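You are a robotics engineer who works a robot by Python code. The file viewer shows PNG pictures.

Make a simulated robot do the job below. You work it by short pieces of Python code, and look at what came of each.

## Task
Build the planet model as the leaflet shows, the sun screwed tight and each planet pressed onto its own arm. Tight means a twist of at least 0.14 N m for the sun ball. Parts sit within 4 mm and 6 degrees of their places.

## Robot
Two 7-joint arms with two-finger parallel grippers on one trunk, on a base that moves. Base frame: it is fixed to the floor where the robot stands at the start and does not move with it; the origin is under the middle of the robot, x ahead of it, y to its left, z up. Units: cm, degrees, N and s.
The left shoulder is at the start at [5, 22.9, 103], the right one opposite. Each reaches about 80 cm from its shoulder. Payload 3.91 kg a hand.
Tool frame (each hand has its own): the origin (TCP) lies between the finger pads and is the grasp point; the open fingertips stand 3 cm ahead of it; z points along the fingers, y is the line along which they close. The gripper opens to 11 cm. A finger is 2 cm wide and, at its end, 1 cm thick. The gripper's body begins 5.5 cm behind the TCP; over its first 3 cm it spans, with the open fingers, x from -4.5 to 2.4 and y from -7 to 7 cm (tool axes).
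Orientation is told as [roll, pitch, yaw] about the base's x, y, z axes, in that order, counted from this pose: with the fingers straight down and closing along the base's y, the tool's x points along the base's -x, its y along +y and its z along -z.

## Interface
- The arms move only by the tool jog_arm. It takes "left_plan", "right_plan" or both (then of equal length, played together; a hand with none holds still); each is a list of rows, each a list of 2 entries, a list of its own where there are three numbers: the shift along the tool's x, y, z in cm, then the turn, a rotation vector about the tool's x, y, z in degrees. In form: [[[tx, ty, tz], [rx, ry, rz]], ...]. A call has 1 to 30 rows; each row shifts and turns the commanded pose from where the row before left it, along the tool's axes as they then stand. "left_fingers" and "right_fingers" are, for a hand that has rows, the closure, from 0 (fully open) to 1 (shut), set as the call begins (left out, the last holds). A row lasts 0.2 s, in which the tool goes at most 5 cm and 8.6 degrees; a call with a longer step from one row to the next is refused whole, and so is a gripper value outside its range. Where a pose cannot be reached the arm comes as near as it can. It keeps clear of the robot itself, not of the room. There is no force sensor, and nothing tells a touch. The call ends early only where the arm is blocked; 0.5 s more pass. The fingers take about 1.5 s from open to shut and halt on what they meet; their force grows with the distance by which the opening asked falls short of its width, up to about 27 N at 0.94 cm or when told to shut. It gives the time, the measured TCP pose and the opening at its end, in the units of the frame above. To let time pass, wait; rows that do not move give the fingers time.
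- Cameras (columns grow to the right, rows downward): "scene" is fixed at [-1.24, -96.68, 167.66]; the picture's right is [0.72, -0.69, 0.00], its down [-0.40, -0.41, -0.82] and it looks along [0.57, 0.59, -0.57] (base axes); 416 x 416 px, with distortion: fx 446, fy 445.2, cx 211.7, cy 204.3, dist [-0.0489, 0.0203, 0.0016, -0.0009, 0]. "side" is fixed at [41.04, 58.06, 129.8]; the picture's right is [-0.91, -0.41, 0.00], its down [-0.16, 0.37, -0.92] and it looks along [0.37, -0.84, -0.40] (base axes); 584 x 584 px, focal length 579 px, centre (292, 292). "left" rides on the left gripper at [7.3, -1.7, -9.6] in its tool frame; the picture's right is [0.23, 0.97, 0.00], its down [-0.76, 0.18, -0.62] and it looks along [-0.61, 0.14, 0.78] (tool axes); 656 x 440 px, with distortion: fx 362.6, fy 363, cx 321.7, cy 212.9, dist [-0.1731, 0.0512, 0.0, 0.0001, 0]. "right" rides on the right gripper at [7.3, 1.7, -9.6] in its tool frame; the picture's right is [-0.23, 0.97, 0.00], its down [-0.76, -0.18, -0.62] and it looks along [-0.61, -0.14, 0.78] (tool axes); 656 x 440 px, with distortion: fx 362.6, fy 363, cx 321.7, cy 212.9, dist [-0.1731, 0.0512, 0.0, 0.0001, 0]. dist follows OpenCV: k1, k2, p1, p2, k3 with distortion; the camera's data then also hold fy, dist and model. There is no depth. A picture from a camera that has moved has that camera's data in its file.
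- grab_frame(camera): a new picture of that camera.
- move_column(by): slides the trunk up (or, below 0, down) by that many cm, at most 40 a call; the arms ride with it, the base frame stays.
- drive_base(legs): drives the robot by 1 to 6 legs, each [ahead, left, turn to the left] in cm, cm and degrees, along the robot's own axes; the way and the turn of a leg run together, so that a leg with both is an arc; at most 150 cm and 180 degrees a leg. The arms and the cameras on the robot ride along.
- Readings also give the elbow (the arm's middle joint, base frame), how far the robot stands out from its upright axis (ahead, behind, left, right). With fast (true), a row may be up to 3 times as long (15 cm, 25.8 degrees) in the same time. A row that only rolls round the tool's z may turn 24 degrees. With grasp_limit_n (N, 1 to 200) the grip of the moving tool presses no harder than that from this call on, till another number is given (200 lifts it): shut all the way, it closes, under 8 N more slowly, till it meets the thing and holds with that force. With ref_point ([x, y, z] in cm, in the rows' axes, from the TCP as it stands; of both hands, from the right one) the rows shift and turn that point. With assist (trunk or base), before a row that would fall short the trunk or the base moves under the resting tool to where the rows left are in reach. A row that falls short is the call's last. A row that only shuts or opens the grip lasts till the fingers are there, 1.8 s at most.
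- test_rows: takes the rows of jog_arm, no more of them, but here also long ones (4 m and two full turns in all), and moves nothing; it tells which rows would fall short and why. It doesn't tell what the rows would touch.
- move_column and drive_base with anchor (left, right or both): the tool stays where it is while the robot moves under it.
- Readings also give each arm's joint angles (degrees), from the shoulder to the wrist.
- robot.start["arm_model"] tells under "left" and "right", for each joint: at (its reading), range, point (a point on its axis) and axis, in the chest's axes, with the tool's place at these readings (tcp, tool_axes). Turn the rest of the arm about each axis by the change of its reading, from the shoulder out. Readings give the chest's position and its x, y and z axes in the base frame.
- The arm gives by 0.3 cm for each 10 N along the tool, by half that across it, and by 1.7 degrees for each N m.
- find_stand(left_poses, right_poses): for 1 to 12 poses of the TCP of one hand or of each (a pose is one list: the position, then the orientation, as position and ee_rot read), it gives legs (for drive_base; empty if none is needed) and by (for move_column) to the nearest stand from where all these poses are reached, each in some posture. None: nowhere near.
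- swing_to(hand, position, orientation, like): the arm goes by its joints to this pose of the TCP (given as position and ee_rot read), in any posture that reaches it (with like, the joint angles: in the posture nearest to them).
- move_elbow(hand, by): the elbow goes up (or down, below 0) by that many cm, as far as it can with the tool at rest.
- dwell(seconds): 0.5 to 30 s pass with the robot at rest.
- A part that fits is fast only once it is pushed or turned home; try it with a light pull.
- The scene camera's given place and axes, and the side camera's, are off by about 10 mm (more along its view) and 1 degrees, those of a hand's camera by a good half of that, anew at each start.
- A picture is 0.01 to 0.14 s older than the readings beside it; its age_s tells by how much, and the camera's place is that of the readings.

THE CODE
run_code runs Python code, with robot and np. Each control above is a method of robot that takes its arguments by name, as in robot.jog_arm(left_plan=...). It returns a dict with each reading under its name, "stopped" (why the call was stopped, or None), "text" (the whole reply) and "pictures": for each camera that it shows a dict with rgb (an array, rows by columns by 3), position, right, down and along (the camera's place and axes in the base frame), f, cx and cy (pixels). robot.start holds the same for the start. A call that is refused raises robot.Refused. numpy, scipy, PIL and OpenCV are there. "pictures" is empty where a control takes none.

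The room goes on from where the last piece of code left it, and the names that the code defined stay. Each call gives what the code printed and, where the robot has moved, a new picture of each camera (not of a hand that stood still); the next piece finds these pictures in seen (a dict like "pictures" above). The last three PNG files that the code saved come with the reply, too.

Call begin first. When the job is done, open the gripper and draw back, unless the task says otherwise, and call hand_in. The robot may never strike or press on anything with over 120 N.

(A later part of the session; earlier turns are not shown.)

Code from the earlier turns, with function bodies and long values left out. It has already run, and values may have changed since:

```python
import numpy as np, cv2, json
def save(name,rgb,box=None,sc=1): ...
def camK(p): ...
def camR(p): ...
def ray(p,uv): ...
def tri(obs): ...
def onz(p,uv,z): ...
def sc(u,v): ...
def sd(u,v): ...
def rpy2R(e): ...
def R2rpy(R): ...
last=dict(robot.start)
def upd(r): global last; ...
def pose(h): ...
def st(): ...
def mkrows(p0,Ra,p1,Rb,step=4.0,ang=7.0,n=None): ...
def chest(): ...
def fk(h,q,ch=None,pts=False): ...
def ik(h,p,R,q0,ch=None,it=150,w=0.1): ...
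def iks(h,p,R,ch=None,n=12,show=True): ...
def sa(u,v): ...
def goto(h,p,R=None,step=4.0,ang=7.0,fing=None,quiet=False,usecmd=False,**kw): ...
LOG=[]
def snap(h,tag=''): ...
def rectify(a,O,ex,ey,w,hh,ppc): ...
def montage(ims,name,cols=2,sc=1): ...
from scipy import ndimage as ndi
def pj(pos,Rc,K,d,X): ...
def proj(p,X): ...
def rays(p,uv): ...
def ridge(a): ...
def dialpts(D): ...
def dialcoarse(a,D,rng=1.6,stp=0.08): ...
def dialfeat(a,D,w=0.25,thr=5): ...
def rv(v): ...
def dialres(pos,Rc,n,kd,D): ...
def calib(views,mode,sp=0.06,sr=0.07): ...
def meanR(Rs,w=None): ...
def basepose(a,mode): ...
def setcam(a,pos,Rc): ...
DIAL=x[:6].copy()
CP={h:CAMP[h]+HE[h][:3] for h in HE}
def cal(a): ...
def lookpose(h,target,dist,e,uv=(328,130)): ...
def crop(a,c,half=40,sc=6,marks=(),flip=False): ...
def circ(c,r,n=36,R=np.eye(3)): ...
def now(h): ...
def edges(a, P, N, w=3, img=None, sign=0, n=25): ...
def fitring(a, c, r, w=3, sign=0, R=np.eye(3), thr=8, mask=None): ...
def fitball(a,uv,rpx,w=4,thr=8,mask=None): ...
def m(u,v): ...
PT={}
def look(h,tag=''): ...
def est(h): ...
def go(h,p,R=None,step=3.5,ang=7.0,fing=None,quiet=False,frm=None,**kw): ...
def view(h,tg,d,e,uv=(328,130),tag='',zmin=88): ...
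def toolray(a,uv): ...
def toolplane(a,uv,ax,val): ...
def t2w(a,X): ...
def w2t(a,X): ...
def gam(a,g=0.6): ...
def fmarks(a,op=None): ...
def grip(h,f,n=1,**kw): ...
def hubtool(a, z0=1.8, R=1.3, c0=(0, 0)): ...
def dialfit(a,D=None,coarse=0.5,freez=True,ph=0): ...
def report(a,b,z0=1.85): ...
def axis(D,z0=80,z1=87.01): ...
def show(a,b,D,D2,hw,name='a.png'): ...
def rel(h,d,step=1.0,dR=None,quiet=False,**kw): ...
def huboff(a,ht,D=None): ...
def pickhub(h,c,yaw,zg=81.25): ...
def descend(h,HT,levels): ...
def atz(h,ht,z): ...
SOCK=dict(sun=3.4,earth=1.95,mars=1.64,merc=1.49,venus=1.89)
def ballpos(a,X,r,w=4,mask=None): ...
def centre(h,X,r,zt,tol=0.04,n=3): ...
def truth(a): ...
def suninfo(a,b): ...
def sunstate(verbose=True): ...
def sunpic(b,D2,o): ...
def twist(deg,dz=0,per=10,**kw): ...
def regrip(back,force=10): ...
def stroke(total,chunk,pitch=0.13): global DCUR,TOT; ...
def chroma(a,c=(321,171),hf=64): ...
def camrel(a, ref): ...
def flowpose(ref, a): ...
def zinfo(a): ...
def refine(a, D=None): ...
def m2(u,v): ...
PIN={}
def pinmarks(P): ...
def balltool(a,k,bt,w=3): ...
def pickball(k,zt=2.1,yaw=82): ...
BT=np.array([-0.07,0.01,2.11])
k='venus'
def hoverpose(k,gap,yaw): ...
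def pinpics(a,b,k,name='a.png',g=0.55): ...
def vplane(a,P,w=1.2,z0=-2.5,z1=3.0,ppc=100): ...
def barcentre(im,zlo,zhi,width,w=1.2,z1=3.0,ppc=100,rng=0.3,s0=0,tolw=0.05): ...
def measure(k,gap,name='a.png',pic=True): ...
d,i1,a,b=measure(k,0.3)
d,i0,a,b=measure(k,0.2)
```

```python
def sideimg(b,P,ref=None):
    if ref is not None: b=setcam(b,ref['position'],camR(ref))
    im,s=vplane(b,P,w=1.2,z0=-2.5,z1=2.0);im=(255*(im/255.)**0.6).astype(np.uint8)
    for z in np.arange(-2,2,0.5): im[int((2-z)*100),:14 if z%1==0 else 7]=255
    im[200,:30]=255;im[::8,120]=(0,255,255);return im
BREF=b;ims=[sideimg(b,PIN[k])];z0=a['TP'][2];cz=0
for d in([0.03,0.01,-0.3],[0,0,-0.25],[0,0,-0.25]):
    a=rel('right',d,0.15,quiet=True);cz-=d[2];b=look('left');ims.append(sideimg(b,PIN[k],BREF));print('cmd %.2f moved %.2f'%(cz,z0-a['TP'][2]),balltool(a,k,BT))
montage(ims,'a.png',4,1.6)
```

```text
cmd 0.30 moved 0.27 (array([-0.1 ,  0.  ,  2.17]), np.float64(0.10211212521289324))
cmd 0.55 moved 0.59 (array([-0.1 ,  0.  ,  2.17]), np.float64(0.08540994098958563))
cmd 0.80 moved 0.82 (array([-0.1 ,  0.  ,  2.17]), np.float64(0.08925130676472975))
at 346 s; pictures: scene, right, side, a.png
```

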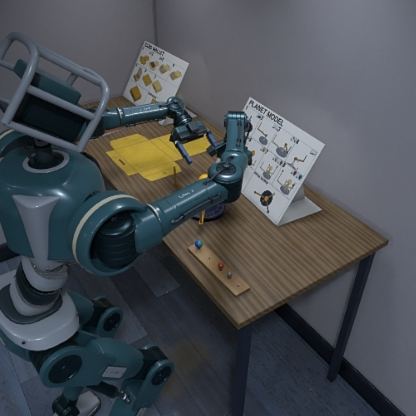

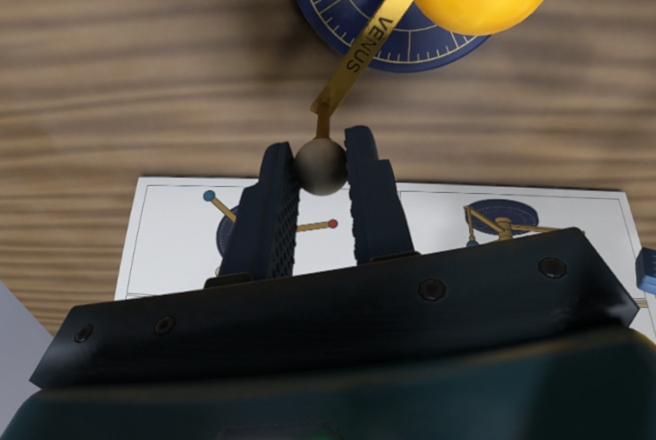

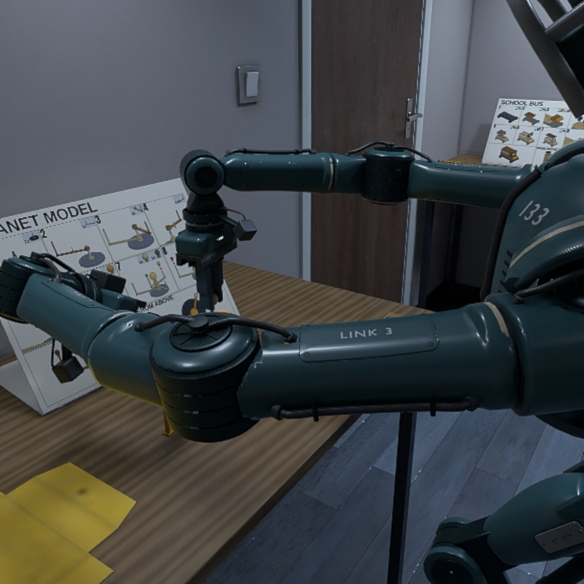

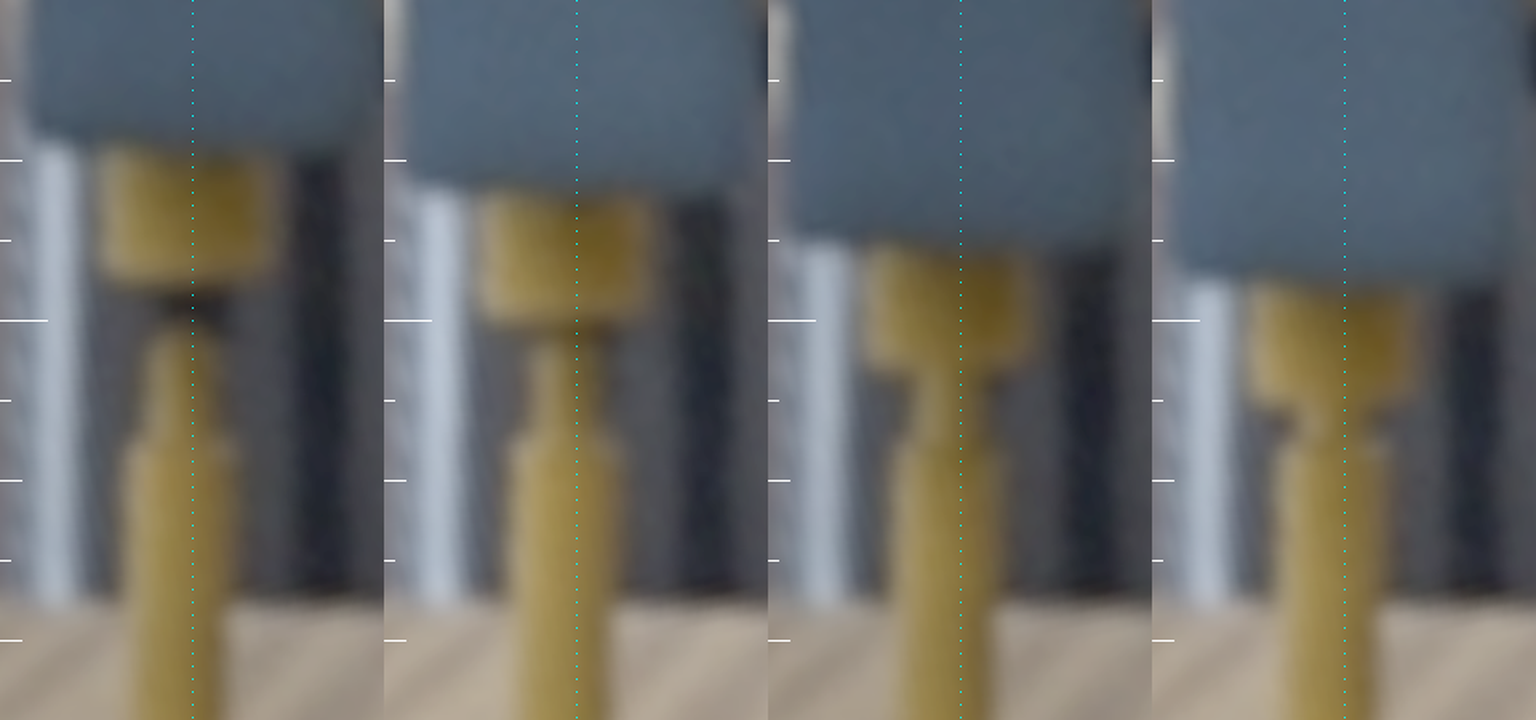

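```python
def sunpx(b):
    X=DIAL[:3]+[0,0,9.8];return fitball(b,proj(b,X),2.4/np.linalg.norm(X-b['position'])*362,5)[0]
def press(k,steps,dz=0.12):
    global cz
    ims=[];s0=sunpx(look('left'))
    for i in range(steps):
        upd(robot.jog_arm(right_plan=[[[0,0,dz/2],[0,0,0]]]*2));cz+=dz;a=look('right');b=look('left');ims.append(sideimg(b,PIN[k],BREF))
        s=sunpx(b)-s0;print('cmd %.2f moved %.2f'%(cz,z0-a['TP'][2]),balltool(a,k,BT)[0],'sun px shift',s)
        if np.linalg.norm(s)>2.5: print('TIPPING?');break
    montage(ims,'a.png',4,1.6);return a,b
a,b=press(k,4)
```

```text
cmd 0.92 moved 0.97 [-0.1   0.    2.16] sun px shift [ 0.06 -0.02]
cmd 1.04 moved 1.04 [-0.1   0.    2.16] sun px shift [0.01 0.03]
cmd 1.16 moved 1.24 [-0.1   0.    2.17] sun px shift [ 0.1  -0.05]
cmd 1.28 moved 1.35 [-0.1   0.    2.16] sun px shift [ 0.02 -0.11]
at 349 s; pictures: scene, right, side, a.png
```

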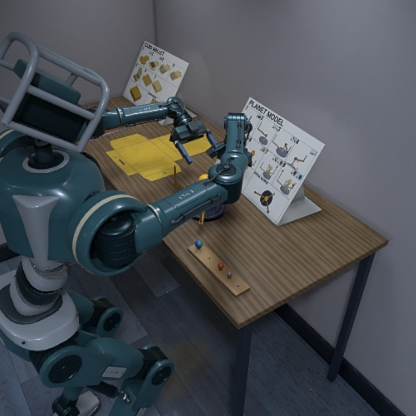

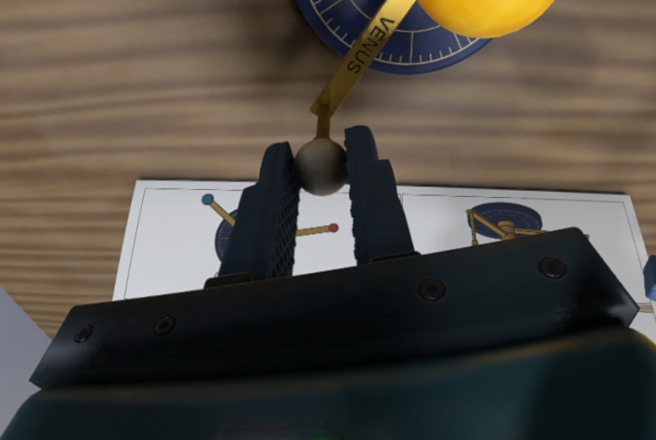

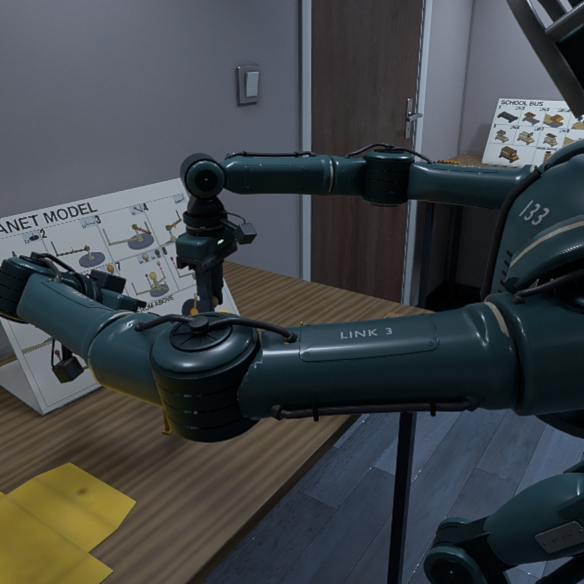

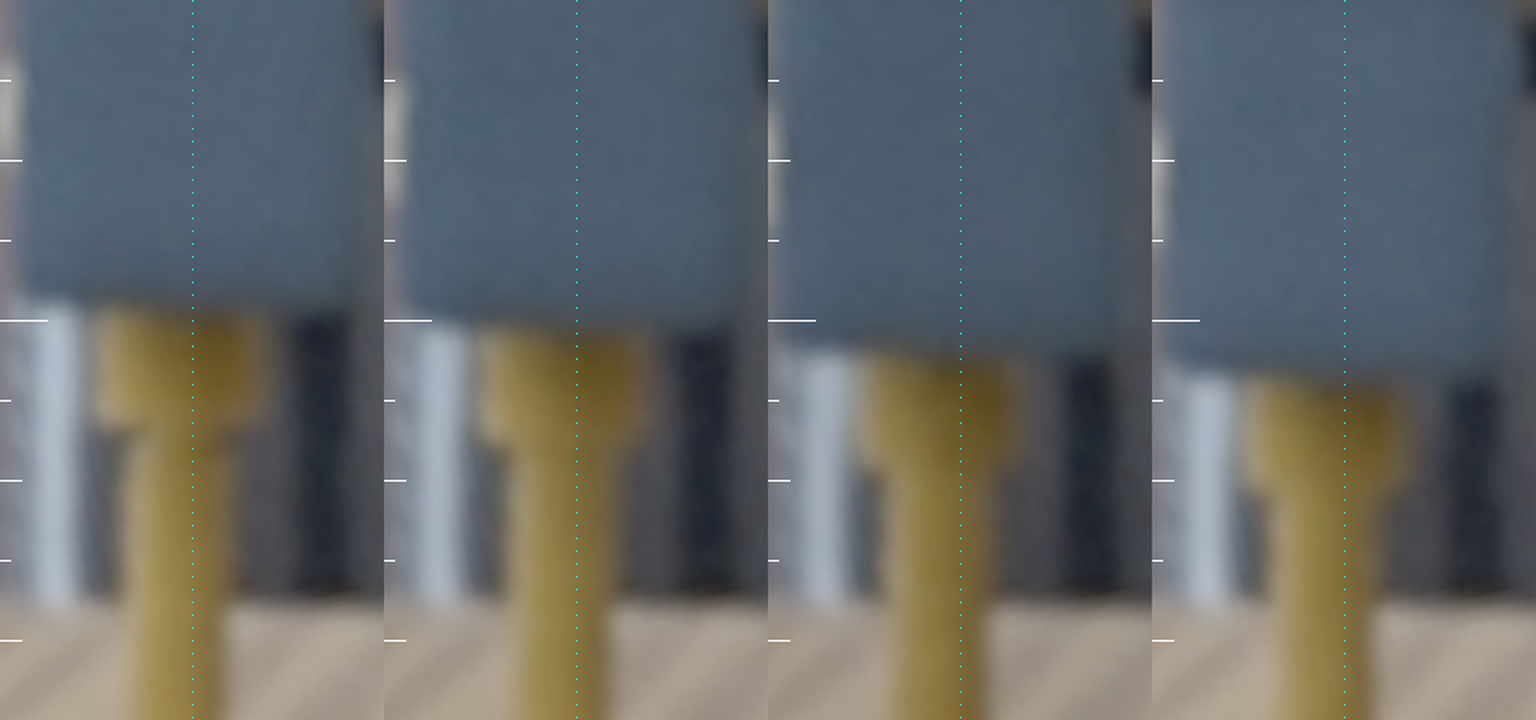

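```python
Ls=[x for x in LOG[BREF['id']:] if x['cam']=='left']
def track(ref,b,X,hf=9):
    uv=proj(ref,X);g0=cv2.cvtColor(ref['rgb'].astype(np.uint8),cv2.COLOR_RGB2GRAY);g1=cv2.cvtColor(b['rgb'].astype(np.uint8),cv2.COLOR_RGB2GRAY)
    u1,_,_=cv2.calcOpticalFlowPyrLK(g0,g1,np.array([[uv]],np.float32),None,winSize=(2*hf+1,2*hf+1),maxLevel=1)
    return (u1[0,0]-uv)*np.linalg.norm(X-ref['position'])/362
for x in Ls: print(x['id'],track(BREF,x,PIN[k]-[0,0,5.2]))
c=proj(BREF,PIN[k]+[-3,3,-4])
montage([crop(gam(x,0.7),c,(75,70),5,flip=True) for x in(BREF,Ls[-1])],'a.png',2)
```

```text
346 [-0. -0.]
348 [-0.02  0.02]
350 [-0.   -0.02]
352 [-0.01  0.01]
353 [-0.01  0.02]
355 [-0.01  0.  ]
357 [-0.01 -0.  ]
359 [ 0.03 -0.11]
361 [-0.01 -0.25]
at 349 s; pictures: a.png
```

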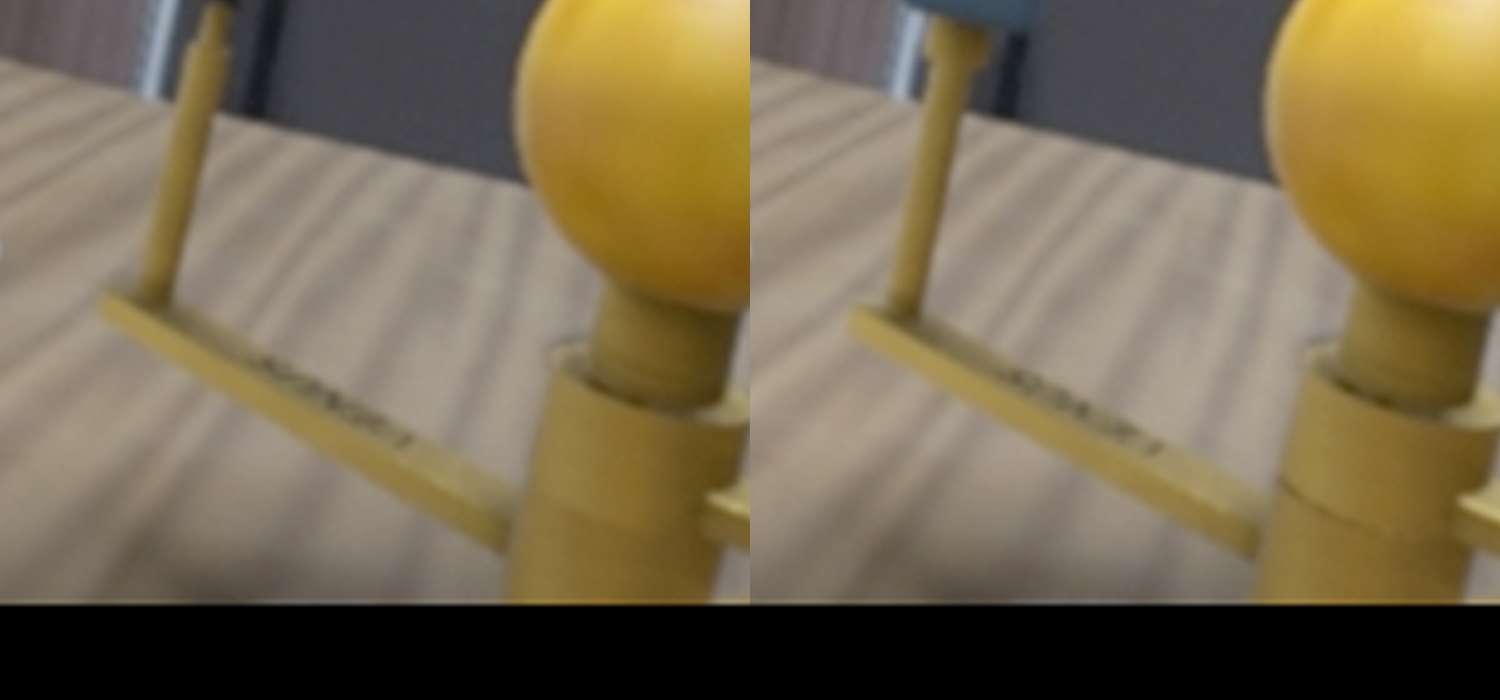

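```python
def press(k,steps,dz=0.1,maxlag=0.3,maxdef=0.8,endz=5.2):
    global cz
    ims=[];s0=sunpx(BREF)
    for i in range(steps):
        upd(robot.jog_arm(right_plan=[[[0,0,dz/2],[0,0,0]]]*2));cz+=dz;a=look('right');b=look('left');ims.append(sideimg(b,PIN[k],BREF))
        s=sunpx(b)-s0;df=track(BREF,b,PIN[k]-[0,0,endz]);mv=z0-a['TP'][2]
        print('cmd %.2f moved %.2f lag %.2f'%(cz,mv,cz-mv),'end',df,'rel %.2f'%(mv+df[1]),balltool(a,k,BT)[0],'sun px',s)
        if np.linalg.norm(s)>2.5: print('TIPPING?');break
        if cz-mv>maxlag or -df[1]>maxdef: break
    montage(ims,'a.png',4,1.6 if len(ims)<5 else 1.2);return a,b
a,b=press(k,6)
c=proj(BREF,PIN[k]+[-3,3,-4])
montage([crop(gam(x,0.7),c,(75,70),5,flip=True) for x in(BREF,b)],'b.png',2)
```

```text
cmd 1.38 moved 1.36 lag 0.02 end [ 0.04 -0.28] rel 1.08 [-0.1   0.    2.17] sun px [ 0.1  -0.01]
cmd 1.48 moved 1.39 lag 0.09 end [ 0.03 -0.33] rel 1.07 [-0.1   0.    2.16] sun px [ 0.04 -0.02]
cmd 1.58 moved 1.41 lag 0.17 end [ 0.03 -0.36] rel 1.05 [-0.1   0.    2.16] sun px [ 0.06 -0.13]
cmd 1.68 moved 1.48 lag 0.20 end [-0.03 -0.4 ] rel 1.07 [-0.1   0.    2.16] sun px [ 0.04 -0.08]
cmd 1.78 moved 1.63 lag 0.15 end [ 0.   -0.49] rel 1.15 [-0.09  0.    2.15] sun px [ 0.21 -0.07]
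cmd 1.88 moved 1.67 lag 0.21 end [-0.04 -0.47] rel 1.20 [-0.1   0.    2.16] sun px [ 0.07 -0.21]
at 353 s; pictures: scene, side, a.png, b.png
```

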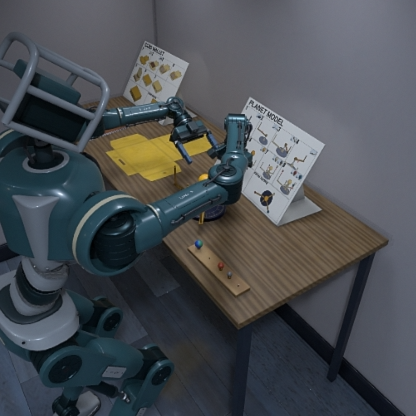

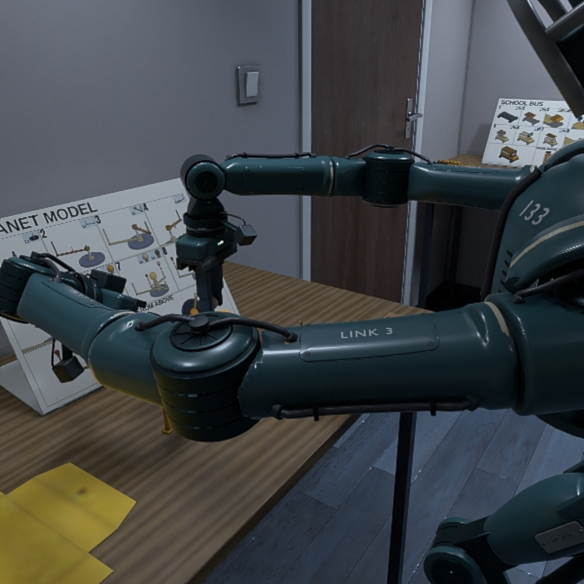

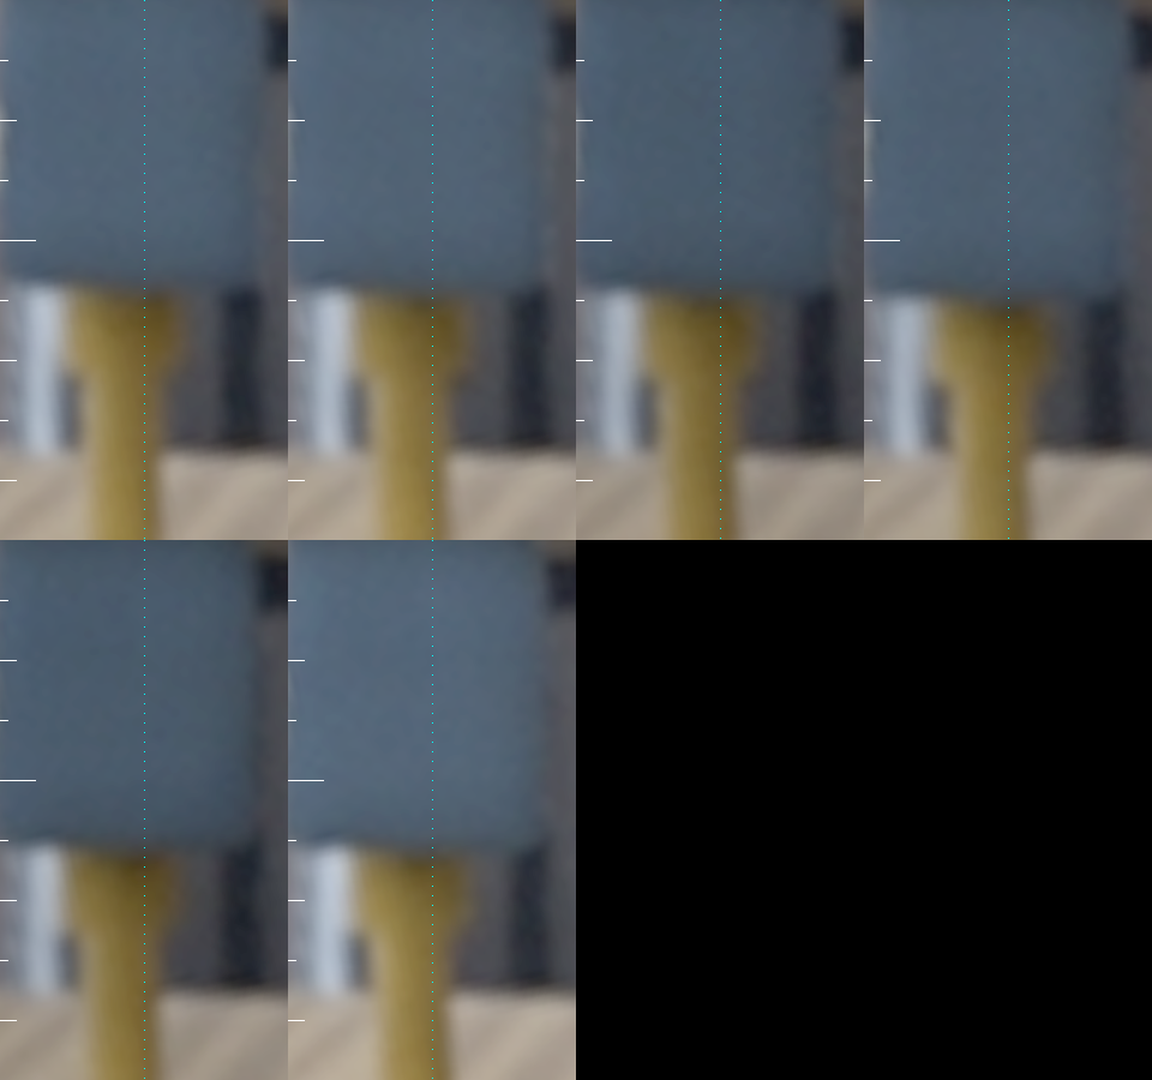

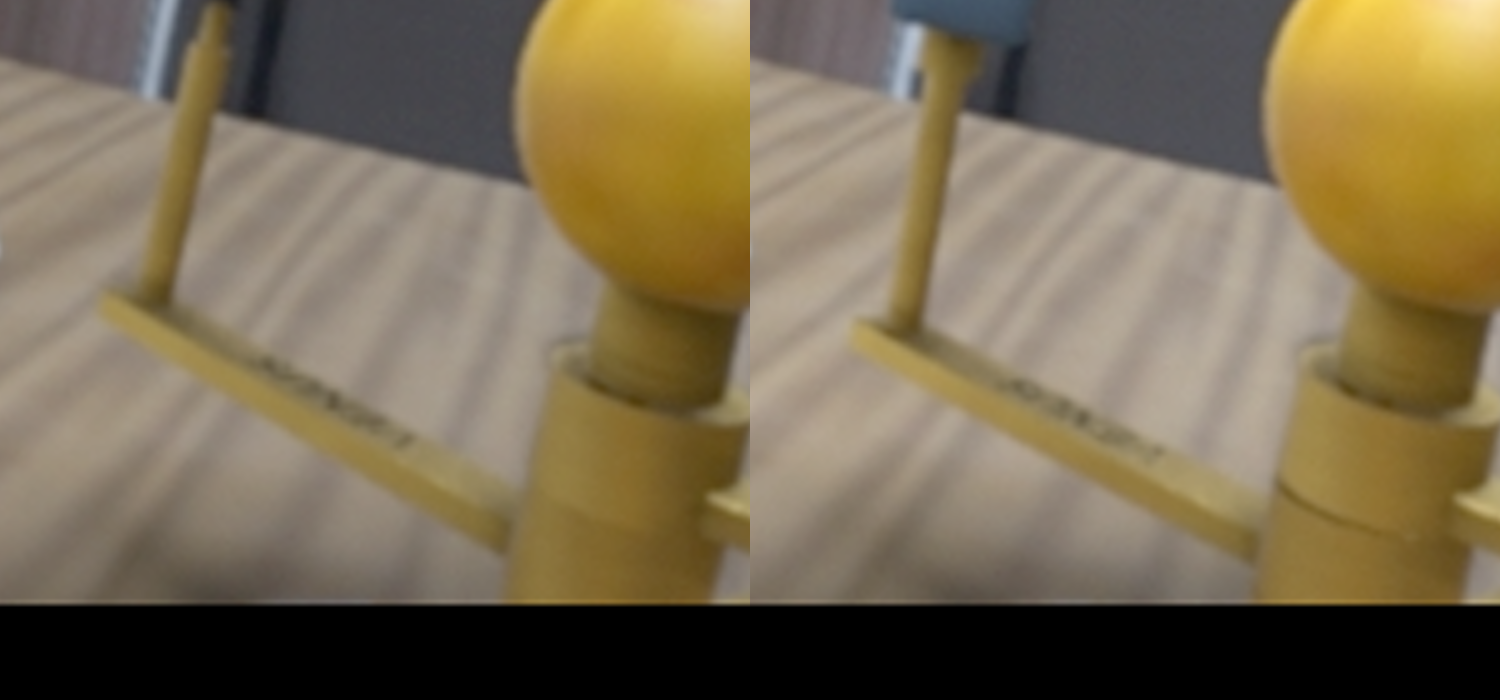

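```python
a,b=press(k,1,dz=-0.5)
a,b=press(k,4,dz=-0.2)
```

```text
cmd 1.38 moved 1.38 lag 0.00 end [-0.1  -0.28] rel 1.10 [-0.1   0.    2.15] sun px [-0.04  0.06]
cmd 1.18 moved 1.23 lag -0.05 end [-0.07 -0.13] rel 1.11 [-0.1   0.    2.16] sun px [-0.19 -0.12]
cmd 0.98 moved 1.16 lag -0.18 end [-0.09 -0.01] rel 1.16 [-0.1   0.    2.16] sun px [-0.1  -0.03]
cmd 0.78 moved 1.03 lag -0.25 end [-0.07  0.12] rel 1.15 [-0.1   0.    2.16] sun px [-0.2   0.04]
cmd 0.58 moved 0.58 lag 0.00 end [0.04 0.01] rel 0.59 [-0.11  0.    2.17] sun px [-0.18 -0.09]
at 356 s; pictures: scene, right, side, a.png
```

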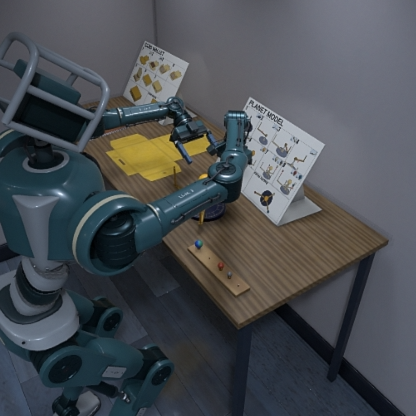

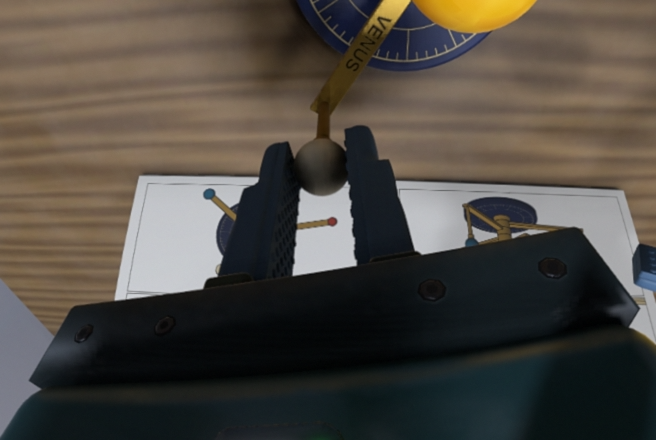

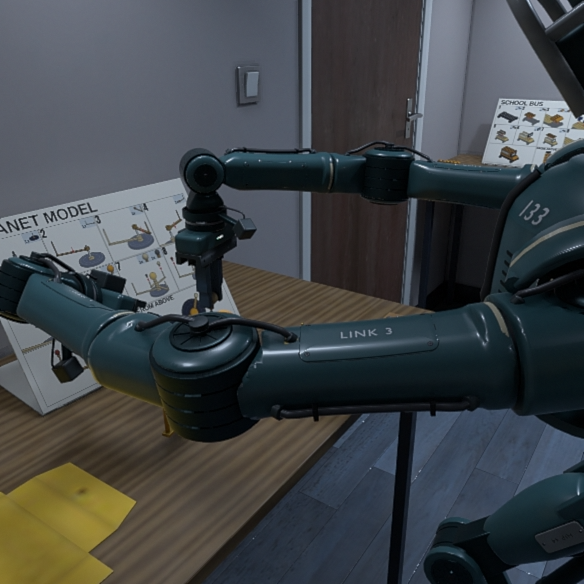

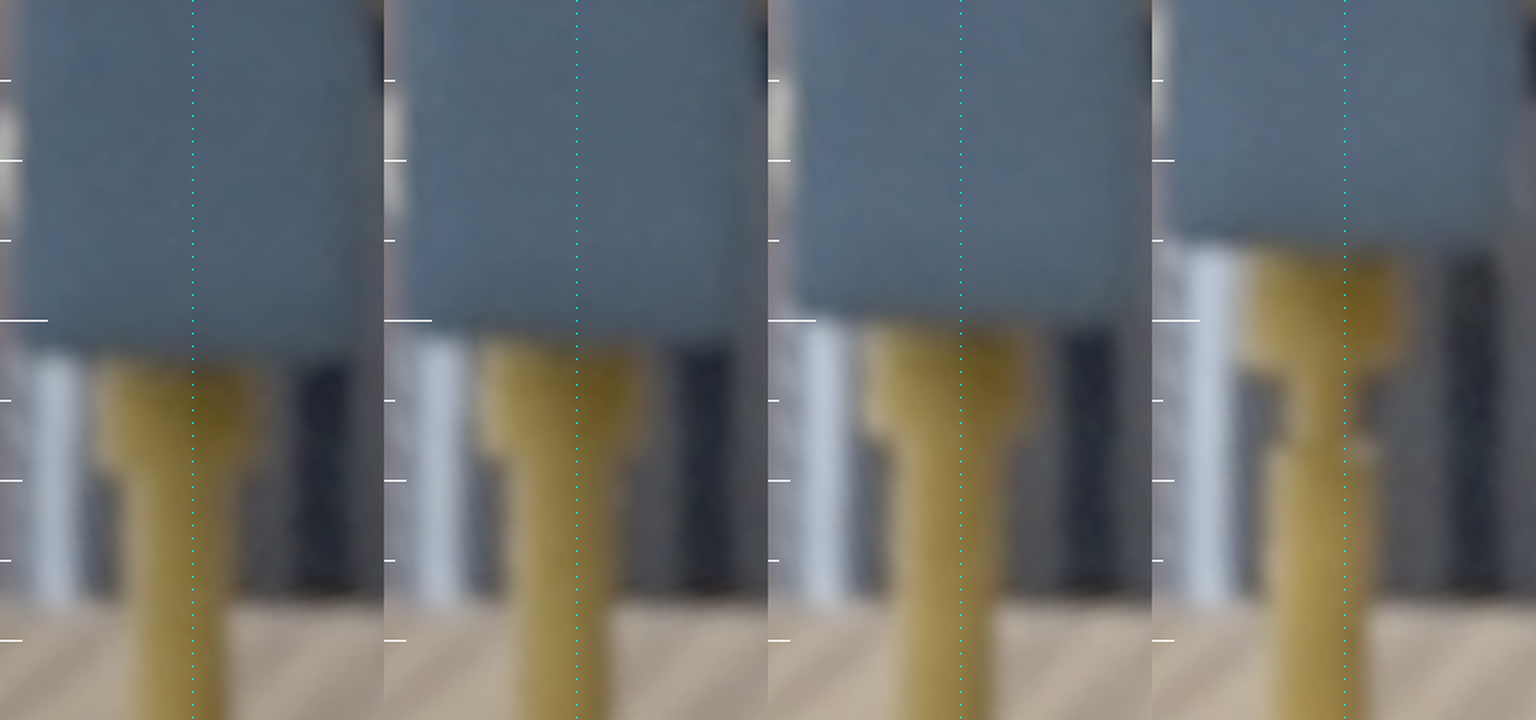

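```python
a,b=press(k,4,dz=0.2,maxlag=0.5)
a,b=press(k,5,dz=0.12,maxlag=0.32)
```

```text
cmd 0.78 moved 0.84 lag -0.06 end [ 0.06 -0.  ] rel 0.84 [-0.11  0.    2.17] sun px [-0.06  0.05]
cmd 0.98 moved 1.02 lag -0.04 end [0.01 0.  ] rel 1.02 [-0.1   0.    2.16] sun px [-0.09  0.04]
cmd 1.18 moved 1.23 lag -0.05 end [ 0.02 -0.09] rel 1.13 [-0.1   0.01  2.15] sun px [-0.07  0.  ]
cmd 1.38 moved 1.43 lag -0.05 end [ 0.04 -0.3 ] rel 1.14 [-0.1   0.    2.16] sun px [-0.1 -0.1]
cmd 1.50 moved 1.44 lag 0.06 end [ 0.04 -0.32] rel 1.12 [-0.1   0.    2.16] sun px [-0.04 -0.07]
cmd 1.62 moved 1.46 lag 0.16 end [ 0.05 -0.38] rel 1.08 [-0.1   0.    2.16] sun px [ 0.06 -0.03]
cmd 1.74 moved 1.48 lag 0.26 end [ 0.05 -0.42] rel 1.06 [-0.1   0.    2.16] sun px [ 0.13 -0.07]
cmd 1.86 moved 1.56 lag 0.30 end [ 0.07 -0.5 ] rel 1.05 [-0.11  0.    2.16] sun px [ 0.24 -0.25]
cmd 1.98 moved 1.58 lag 0.40 end [ 0.04 -0.52] rel 1.06 [-0.1   0.    2.16] sun px [ 0.17 -0.18]
at 362 s; pictures: scene, right, side, a.png
```

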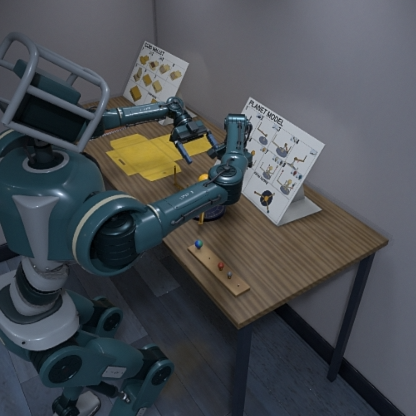

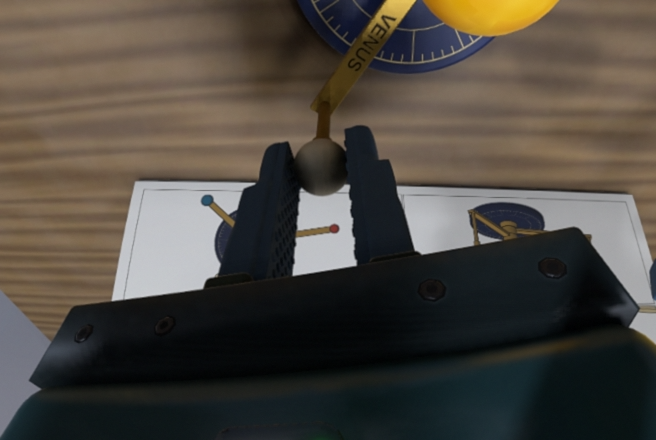

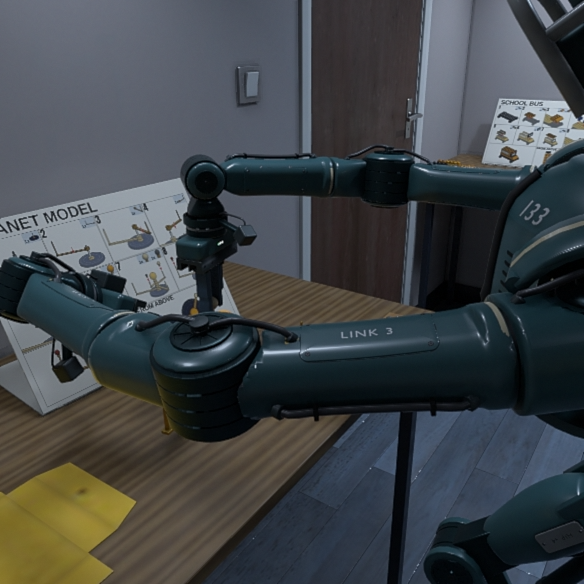

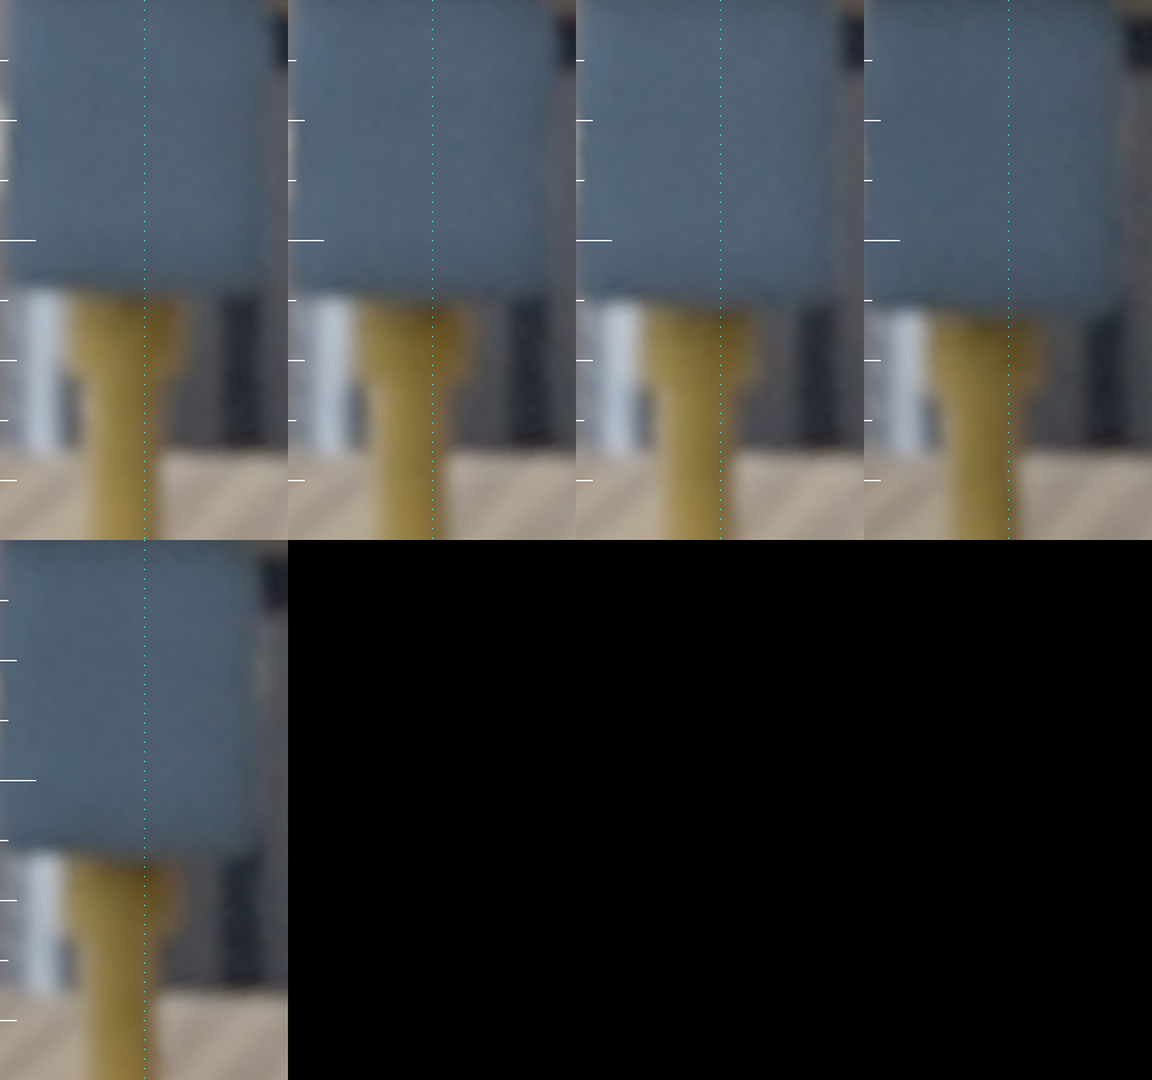

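```python
a,b=press(k,2,dz=-0.3,maxlag=1)
a,b=press(k,3,dz=-0.16,maxlag=1)
i1=sideimg(b,PIN[k],BREF)
a,b=press(k,1,dz=0.3,maxlag=1)
grip('right',0.62);a=rel('right',[0,0,5],1.5);b=look('left')
print(track(BREF,b,PIN[k]-[0,0,5.2]))
montage([i1,sideimg(b,PIN[k],BREF)],'a.png',2,1.6)
save('b.png',crop(gam(b,0.7),PIN[k]+[-3,3,-2],(90,80),5,flip=True))
```

```text
cmd 1.68 moved 1.55 lag 0.13 end [-0.01 -0.46] rel 1.09 [-0.1   0.01  2.15] sun px [ 0.11 -0.01]
cmd 1.38 moved 1.39 lag -0.01 end [-0.06 -0.28] rel 1.11 [-0.1   0.    2.16] sun px [-0.05 -0.16]
cmd 1.22 moved 1.38 lag -0.16 end [-0.07 -0.24] rel 1.14 [-0.1   0.    2.16] sun px [-0.05 -0.12]
cmd 1.06 moved 1.20 lag -0.14 end [-0.09 -0.06] rel 1.14 [-0.1   0.01  2.15] sun px [-0.07 -0.07]
cmd 0.90 moved 1.13 lag -0.23 end [-0.03  0.07] rel 1.20 [-0.1   0.    2.15] sun px [-0.22  0.07]
cmd 1.20 moved 1.15 lag 0.05 end [-0.04 -0.22] rel 0.93 [-0.1   0.01  2.15] sun px [-0.25 -2.82]
TIPPING?
right grip 0.62 open 4.16 id 414 [ 89.4  -15.77  91.5 ]
right id 415 [ 89.42 -15.77  96.69] [ 0.25  0.14 -0.06] err [0.02 0.   0.2 ] open 4.16 q [ 97.   5. -87.  45.  92. -98.  41.]
[-0.02 -0.23]
at 368 s; pictures: scene, right, side, a.png, b.png
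```

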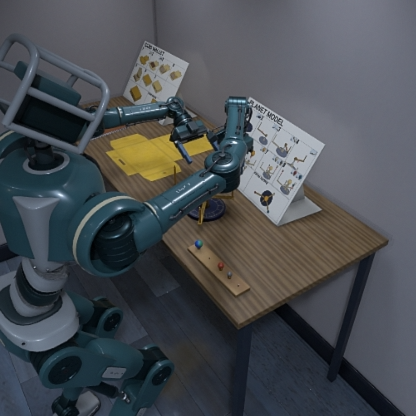

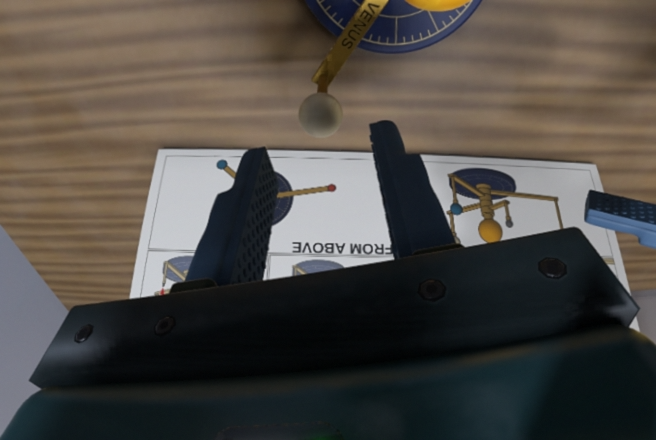

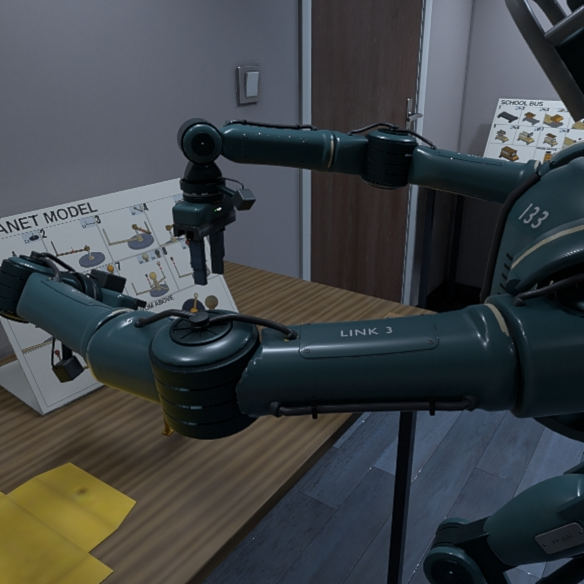

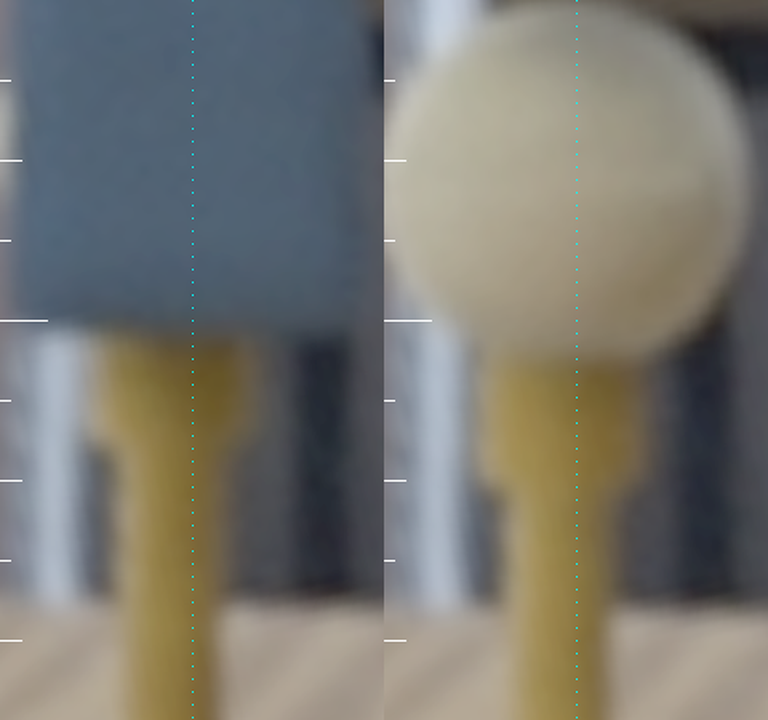

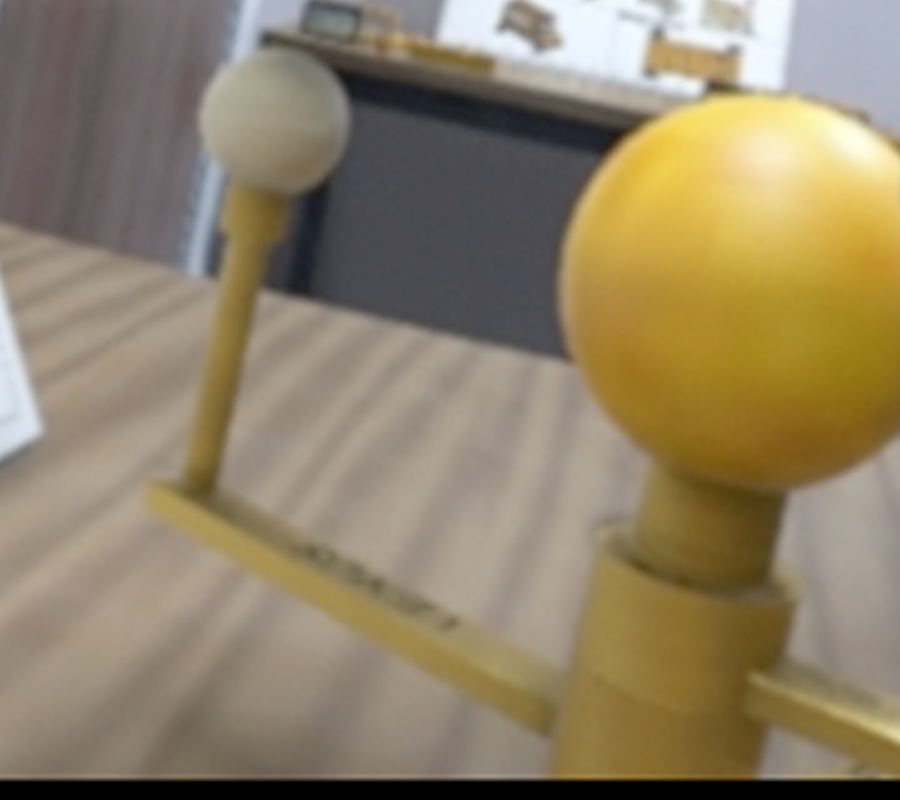

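```python
for x in [x for x in LOG[400:] if x['cam']=='left']: print(x['id'],x['TP'],R2rpy(x['TR']),x['ch'][0],sunpx(x))
print(dialfit(a,DIAL,coarse=0.3))
```

```text
401 [90.47  0.85 93.91] [  0.16 -57.82 -97.15] [ 29.85 -10.17 107.89] [230.4   98.32]
403 [90.48  0.88 93.89] [  0.14 -57.82 -97.14] [ 29.86 -10.15 107.88] [230.33  98.48]
405 [90.49  0.87 93.9 ] [  0.09 -57.82 -97.08] [ 29.87 -10.15 107.88] [230.17  98.33]
407 [90.49  0.87 93.89] [  0.09 -57.83 -97.07] [ 29.88 -10.15 107.88] [230.18  98.38]
409 [90.49  0.88 93.89] [  0.08 -57.83 -97.07] [ 29.88 -10.14 107.88] [230.16  98.42]
411 [90.5   0.89 93.88] [  0.1  -57.87 -97.03] [ 29.89 -10.13 107.88] [230.    98.57]
413 [90.56  0.8  94.1 ] [  0.23 -57.83 -97.26] [ 29.85 -10.12 107.36] [229.98  95.68]
416 [90.52  0.78 94.  ] [  0.17 -57.91 -97.18] [ 29.84 -10.16 107.73] [230.16  97.6 ]
(array([83.27, -9.11, 79.52, 20.11,  4.27,  6.2 ]), 32, np.float64(0.07797317094615326))
at 368 s; pictures: none, as the robot has not moved
```

```python
k='merc'
go('right',[80,-28,98],[0,0,30])
go('right',[66,-38,95],[0,0,82],fing=0.7)
a=go('right',[*PT[k][:2],87],[0,0,82])
a,BT,b0=pickball(k,2.3)
```

```text
right id 417 [ 79.89 -27.87  97.92] [-0.47  0.17 30.18] err [-0.11  0.13 -0.08] open 4.16 q [  96.   37.  -83.   89.   94. -101.   23.]
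right id 418 [ 66.21 -37.86  94.97] [ 0.25  0.09 81.83] err [ 0.21  0.14 -0.03] open 3.26 q [  93.   68.  -80.  123.   98. -100.  -26.]
right id 419 [ 64.9  -38.49  87.06] [ 0.14 -0.03 81.85] err [-0.01 -0.24  0.06] open 3.26 q [ 83.  72. -85. 127.  87. -90. -27.]
found [ 64.87 -38.29  80.69] 0.07069028788551587
right id 421 [ 64.95 -38.16  82.93] [-0.06 -0.3  82.09] err [ 0.08  0.13 -0.06] open 3.26 q [ 78.  71. -88. 126.  81. -84. -27.]
ball in tool [-0.03  0.03  2.44] 0.2
right grip 1.0 open 1.43 id 422 [ 64.94 -38.14  82.94]
(array([ 0.03, -0.  ,  2.39]), np.float64(0.26444763751472145))
right grip 1.0 open 1.37 id 423 [ 64.94 -38.14  82.94]
[ 0.04 -0.01  2.37] 0.20747350508618345
right id 424 [ 64.87 -38.2   84.53] [-0.08 -0.25 82.12] err [-0.06 -0.06 -0.01] open 1.37 q [ 79.  72. -86. 127.  83. -87. -27.]
(array([ 0.03, -0.  ,  2.38]), np.float64(0.18156972788060963))
right id 425 [ 64.72 -38.25  90.63] [-0.09 -0.26 82.13] err [-0.15 -0.05  0.1 ] open 1.37 q [ 87.  72. -82. 128.  92. -94. -26.]
[ 0.03 -0.    2.39] 0.15629175534051074
at 378 s; pictures: scene, right, side, a.png
```

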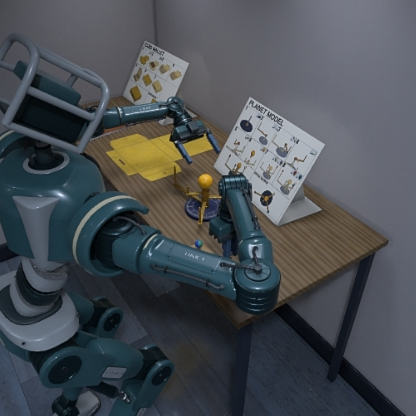

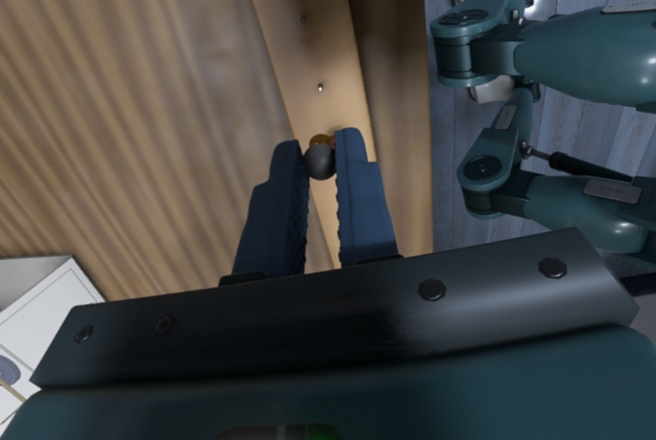

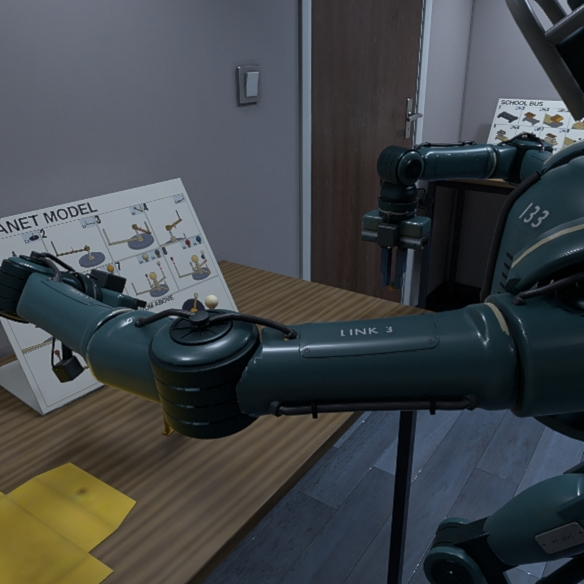

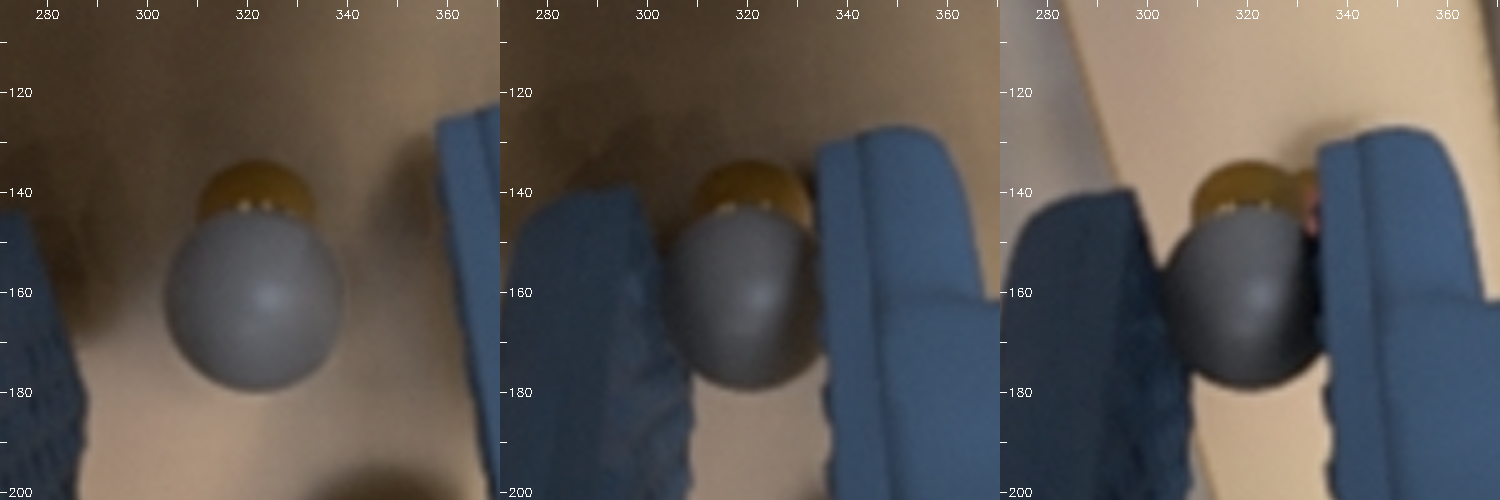

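```python
BT=atz('right',BT,2.3);print(BT)
p,R=lookpose('left',PIN[k],28,[0,-58,-92],(328,120));print(p,p+R@CP['left'])
rel('left',[-2,6,5],2.5,quiet=True);go('left',p+[0,2,4],R);b=go('left',p,R,step=2.5)
go('right',[68,-32,98],[0,0,40])
p,R=hoverpose(k,5.5,0);go('right',p,R,step=3)
p,R=hoverpose(k,1.5,0);a=go('right',p,R,step=1.5)
d,i0,a,b=measure(k,1.5);print(d)
```

```text
[0.08 0.01 2.3 ]
[78.2   9.59 93.86] [76.21 21.75 92.83]
left id 428 [78.07 11.63 97.88] [  0.08 -58.42 -92.07] err [-0.13  0.04  0.02] open 10.99 q [ 83.  63. -80.  89. -38.  71. 106.]
left id 429 [78.27  9.51 93.83] [ -0.09 -57.85 -91.97] err [ 0.08 -0.07 -0.03] open 10.99 q [ 79.  60. -82.  90. -40.  66. 104.]
right id 431 [ 68.14 -32.04  97.95] [-0.18  0.01 39.91] err [ 0.14 -0.04 -0.05] open 1.37 q [  98.   56.  -81.  119.  101. -102.   24.]
right id 432 [78.27 -5.72 98.07] [-0.14 -0.22  0.05] err [-0.24  0.14  0.08] open 1.37 q [ 99.   3. -85.  70.  96. -98.  68.]
right id 433 [78.59 -5.72 94.08] [0.22 0.15 0.15] err [0.08 0.14 0.09] open 1.37 q [ 96.   3. -88.  71.  95. -94.  68.]
right: riser-ball -0.090 (w 0.58) | left: riser -0.275 (w 0.65) socket -0.050 (w 0.92) | nominal gap 1.59 open 1.37
[0.22 0.04]
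at 387 s; pictures: scene, right, left, side, a.png
```

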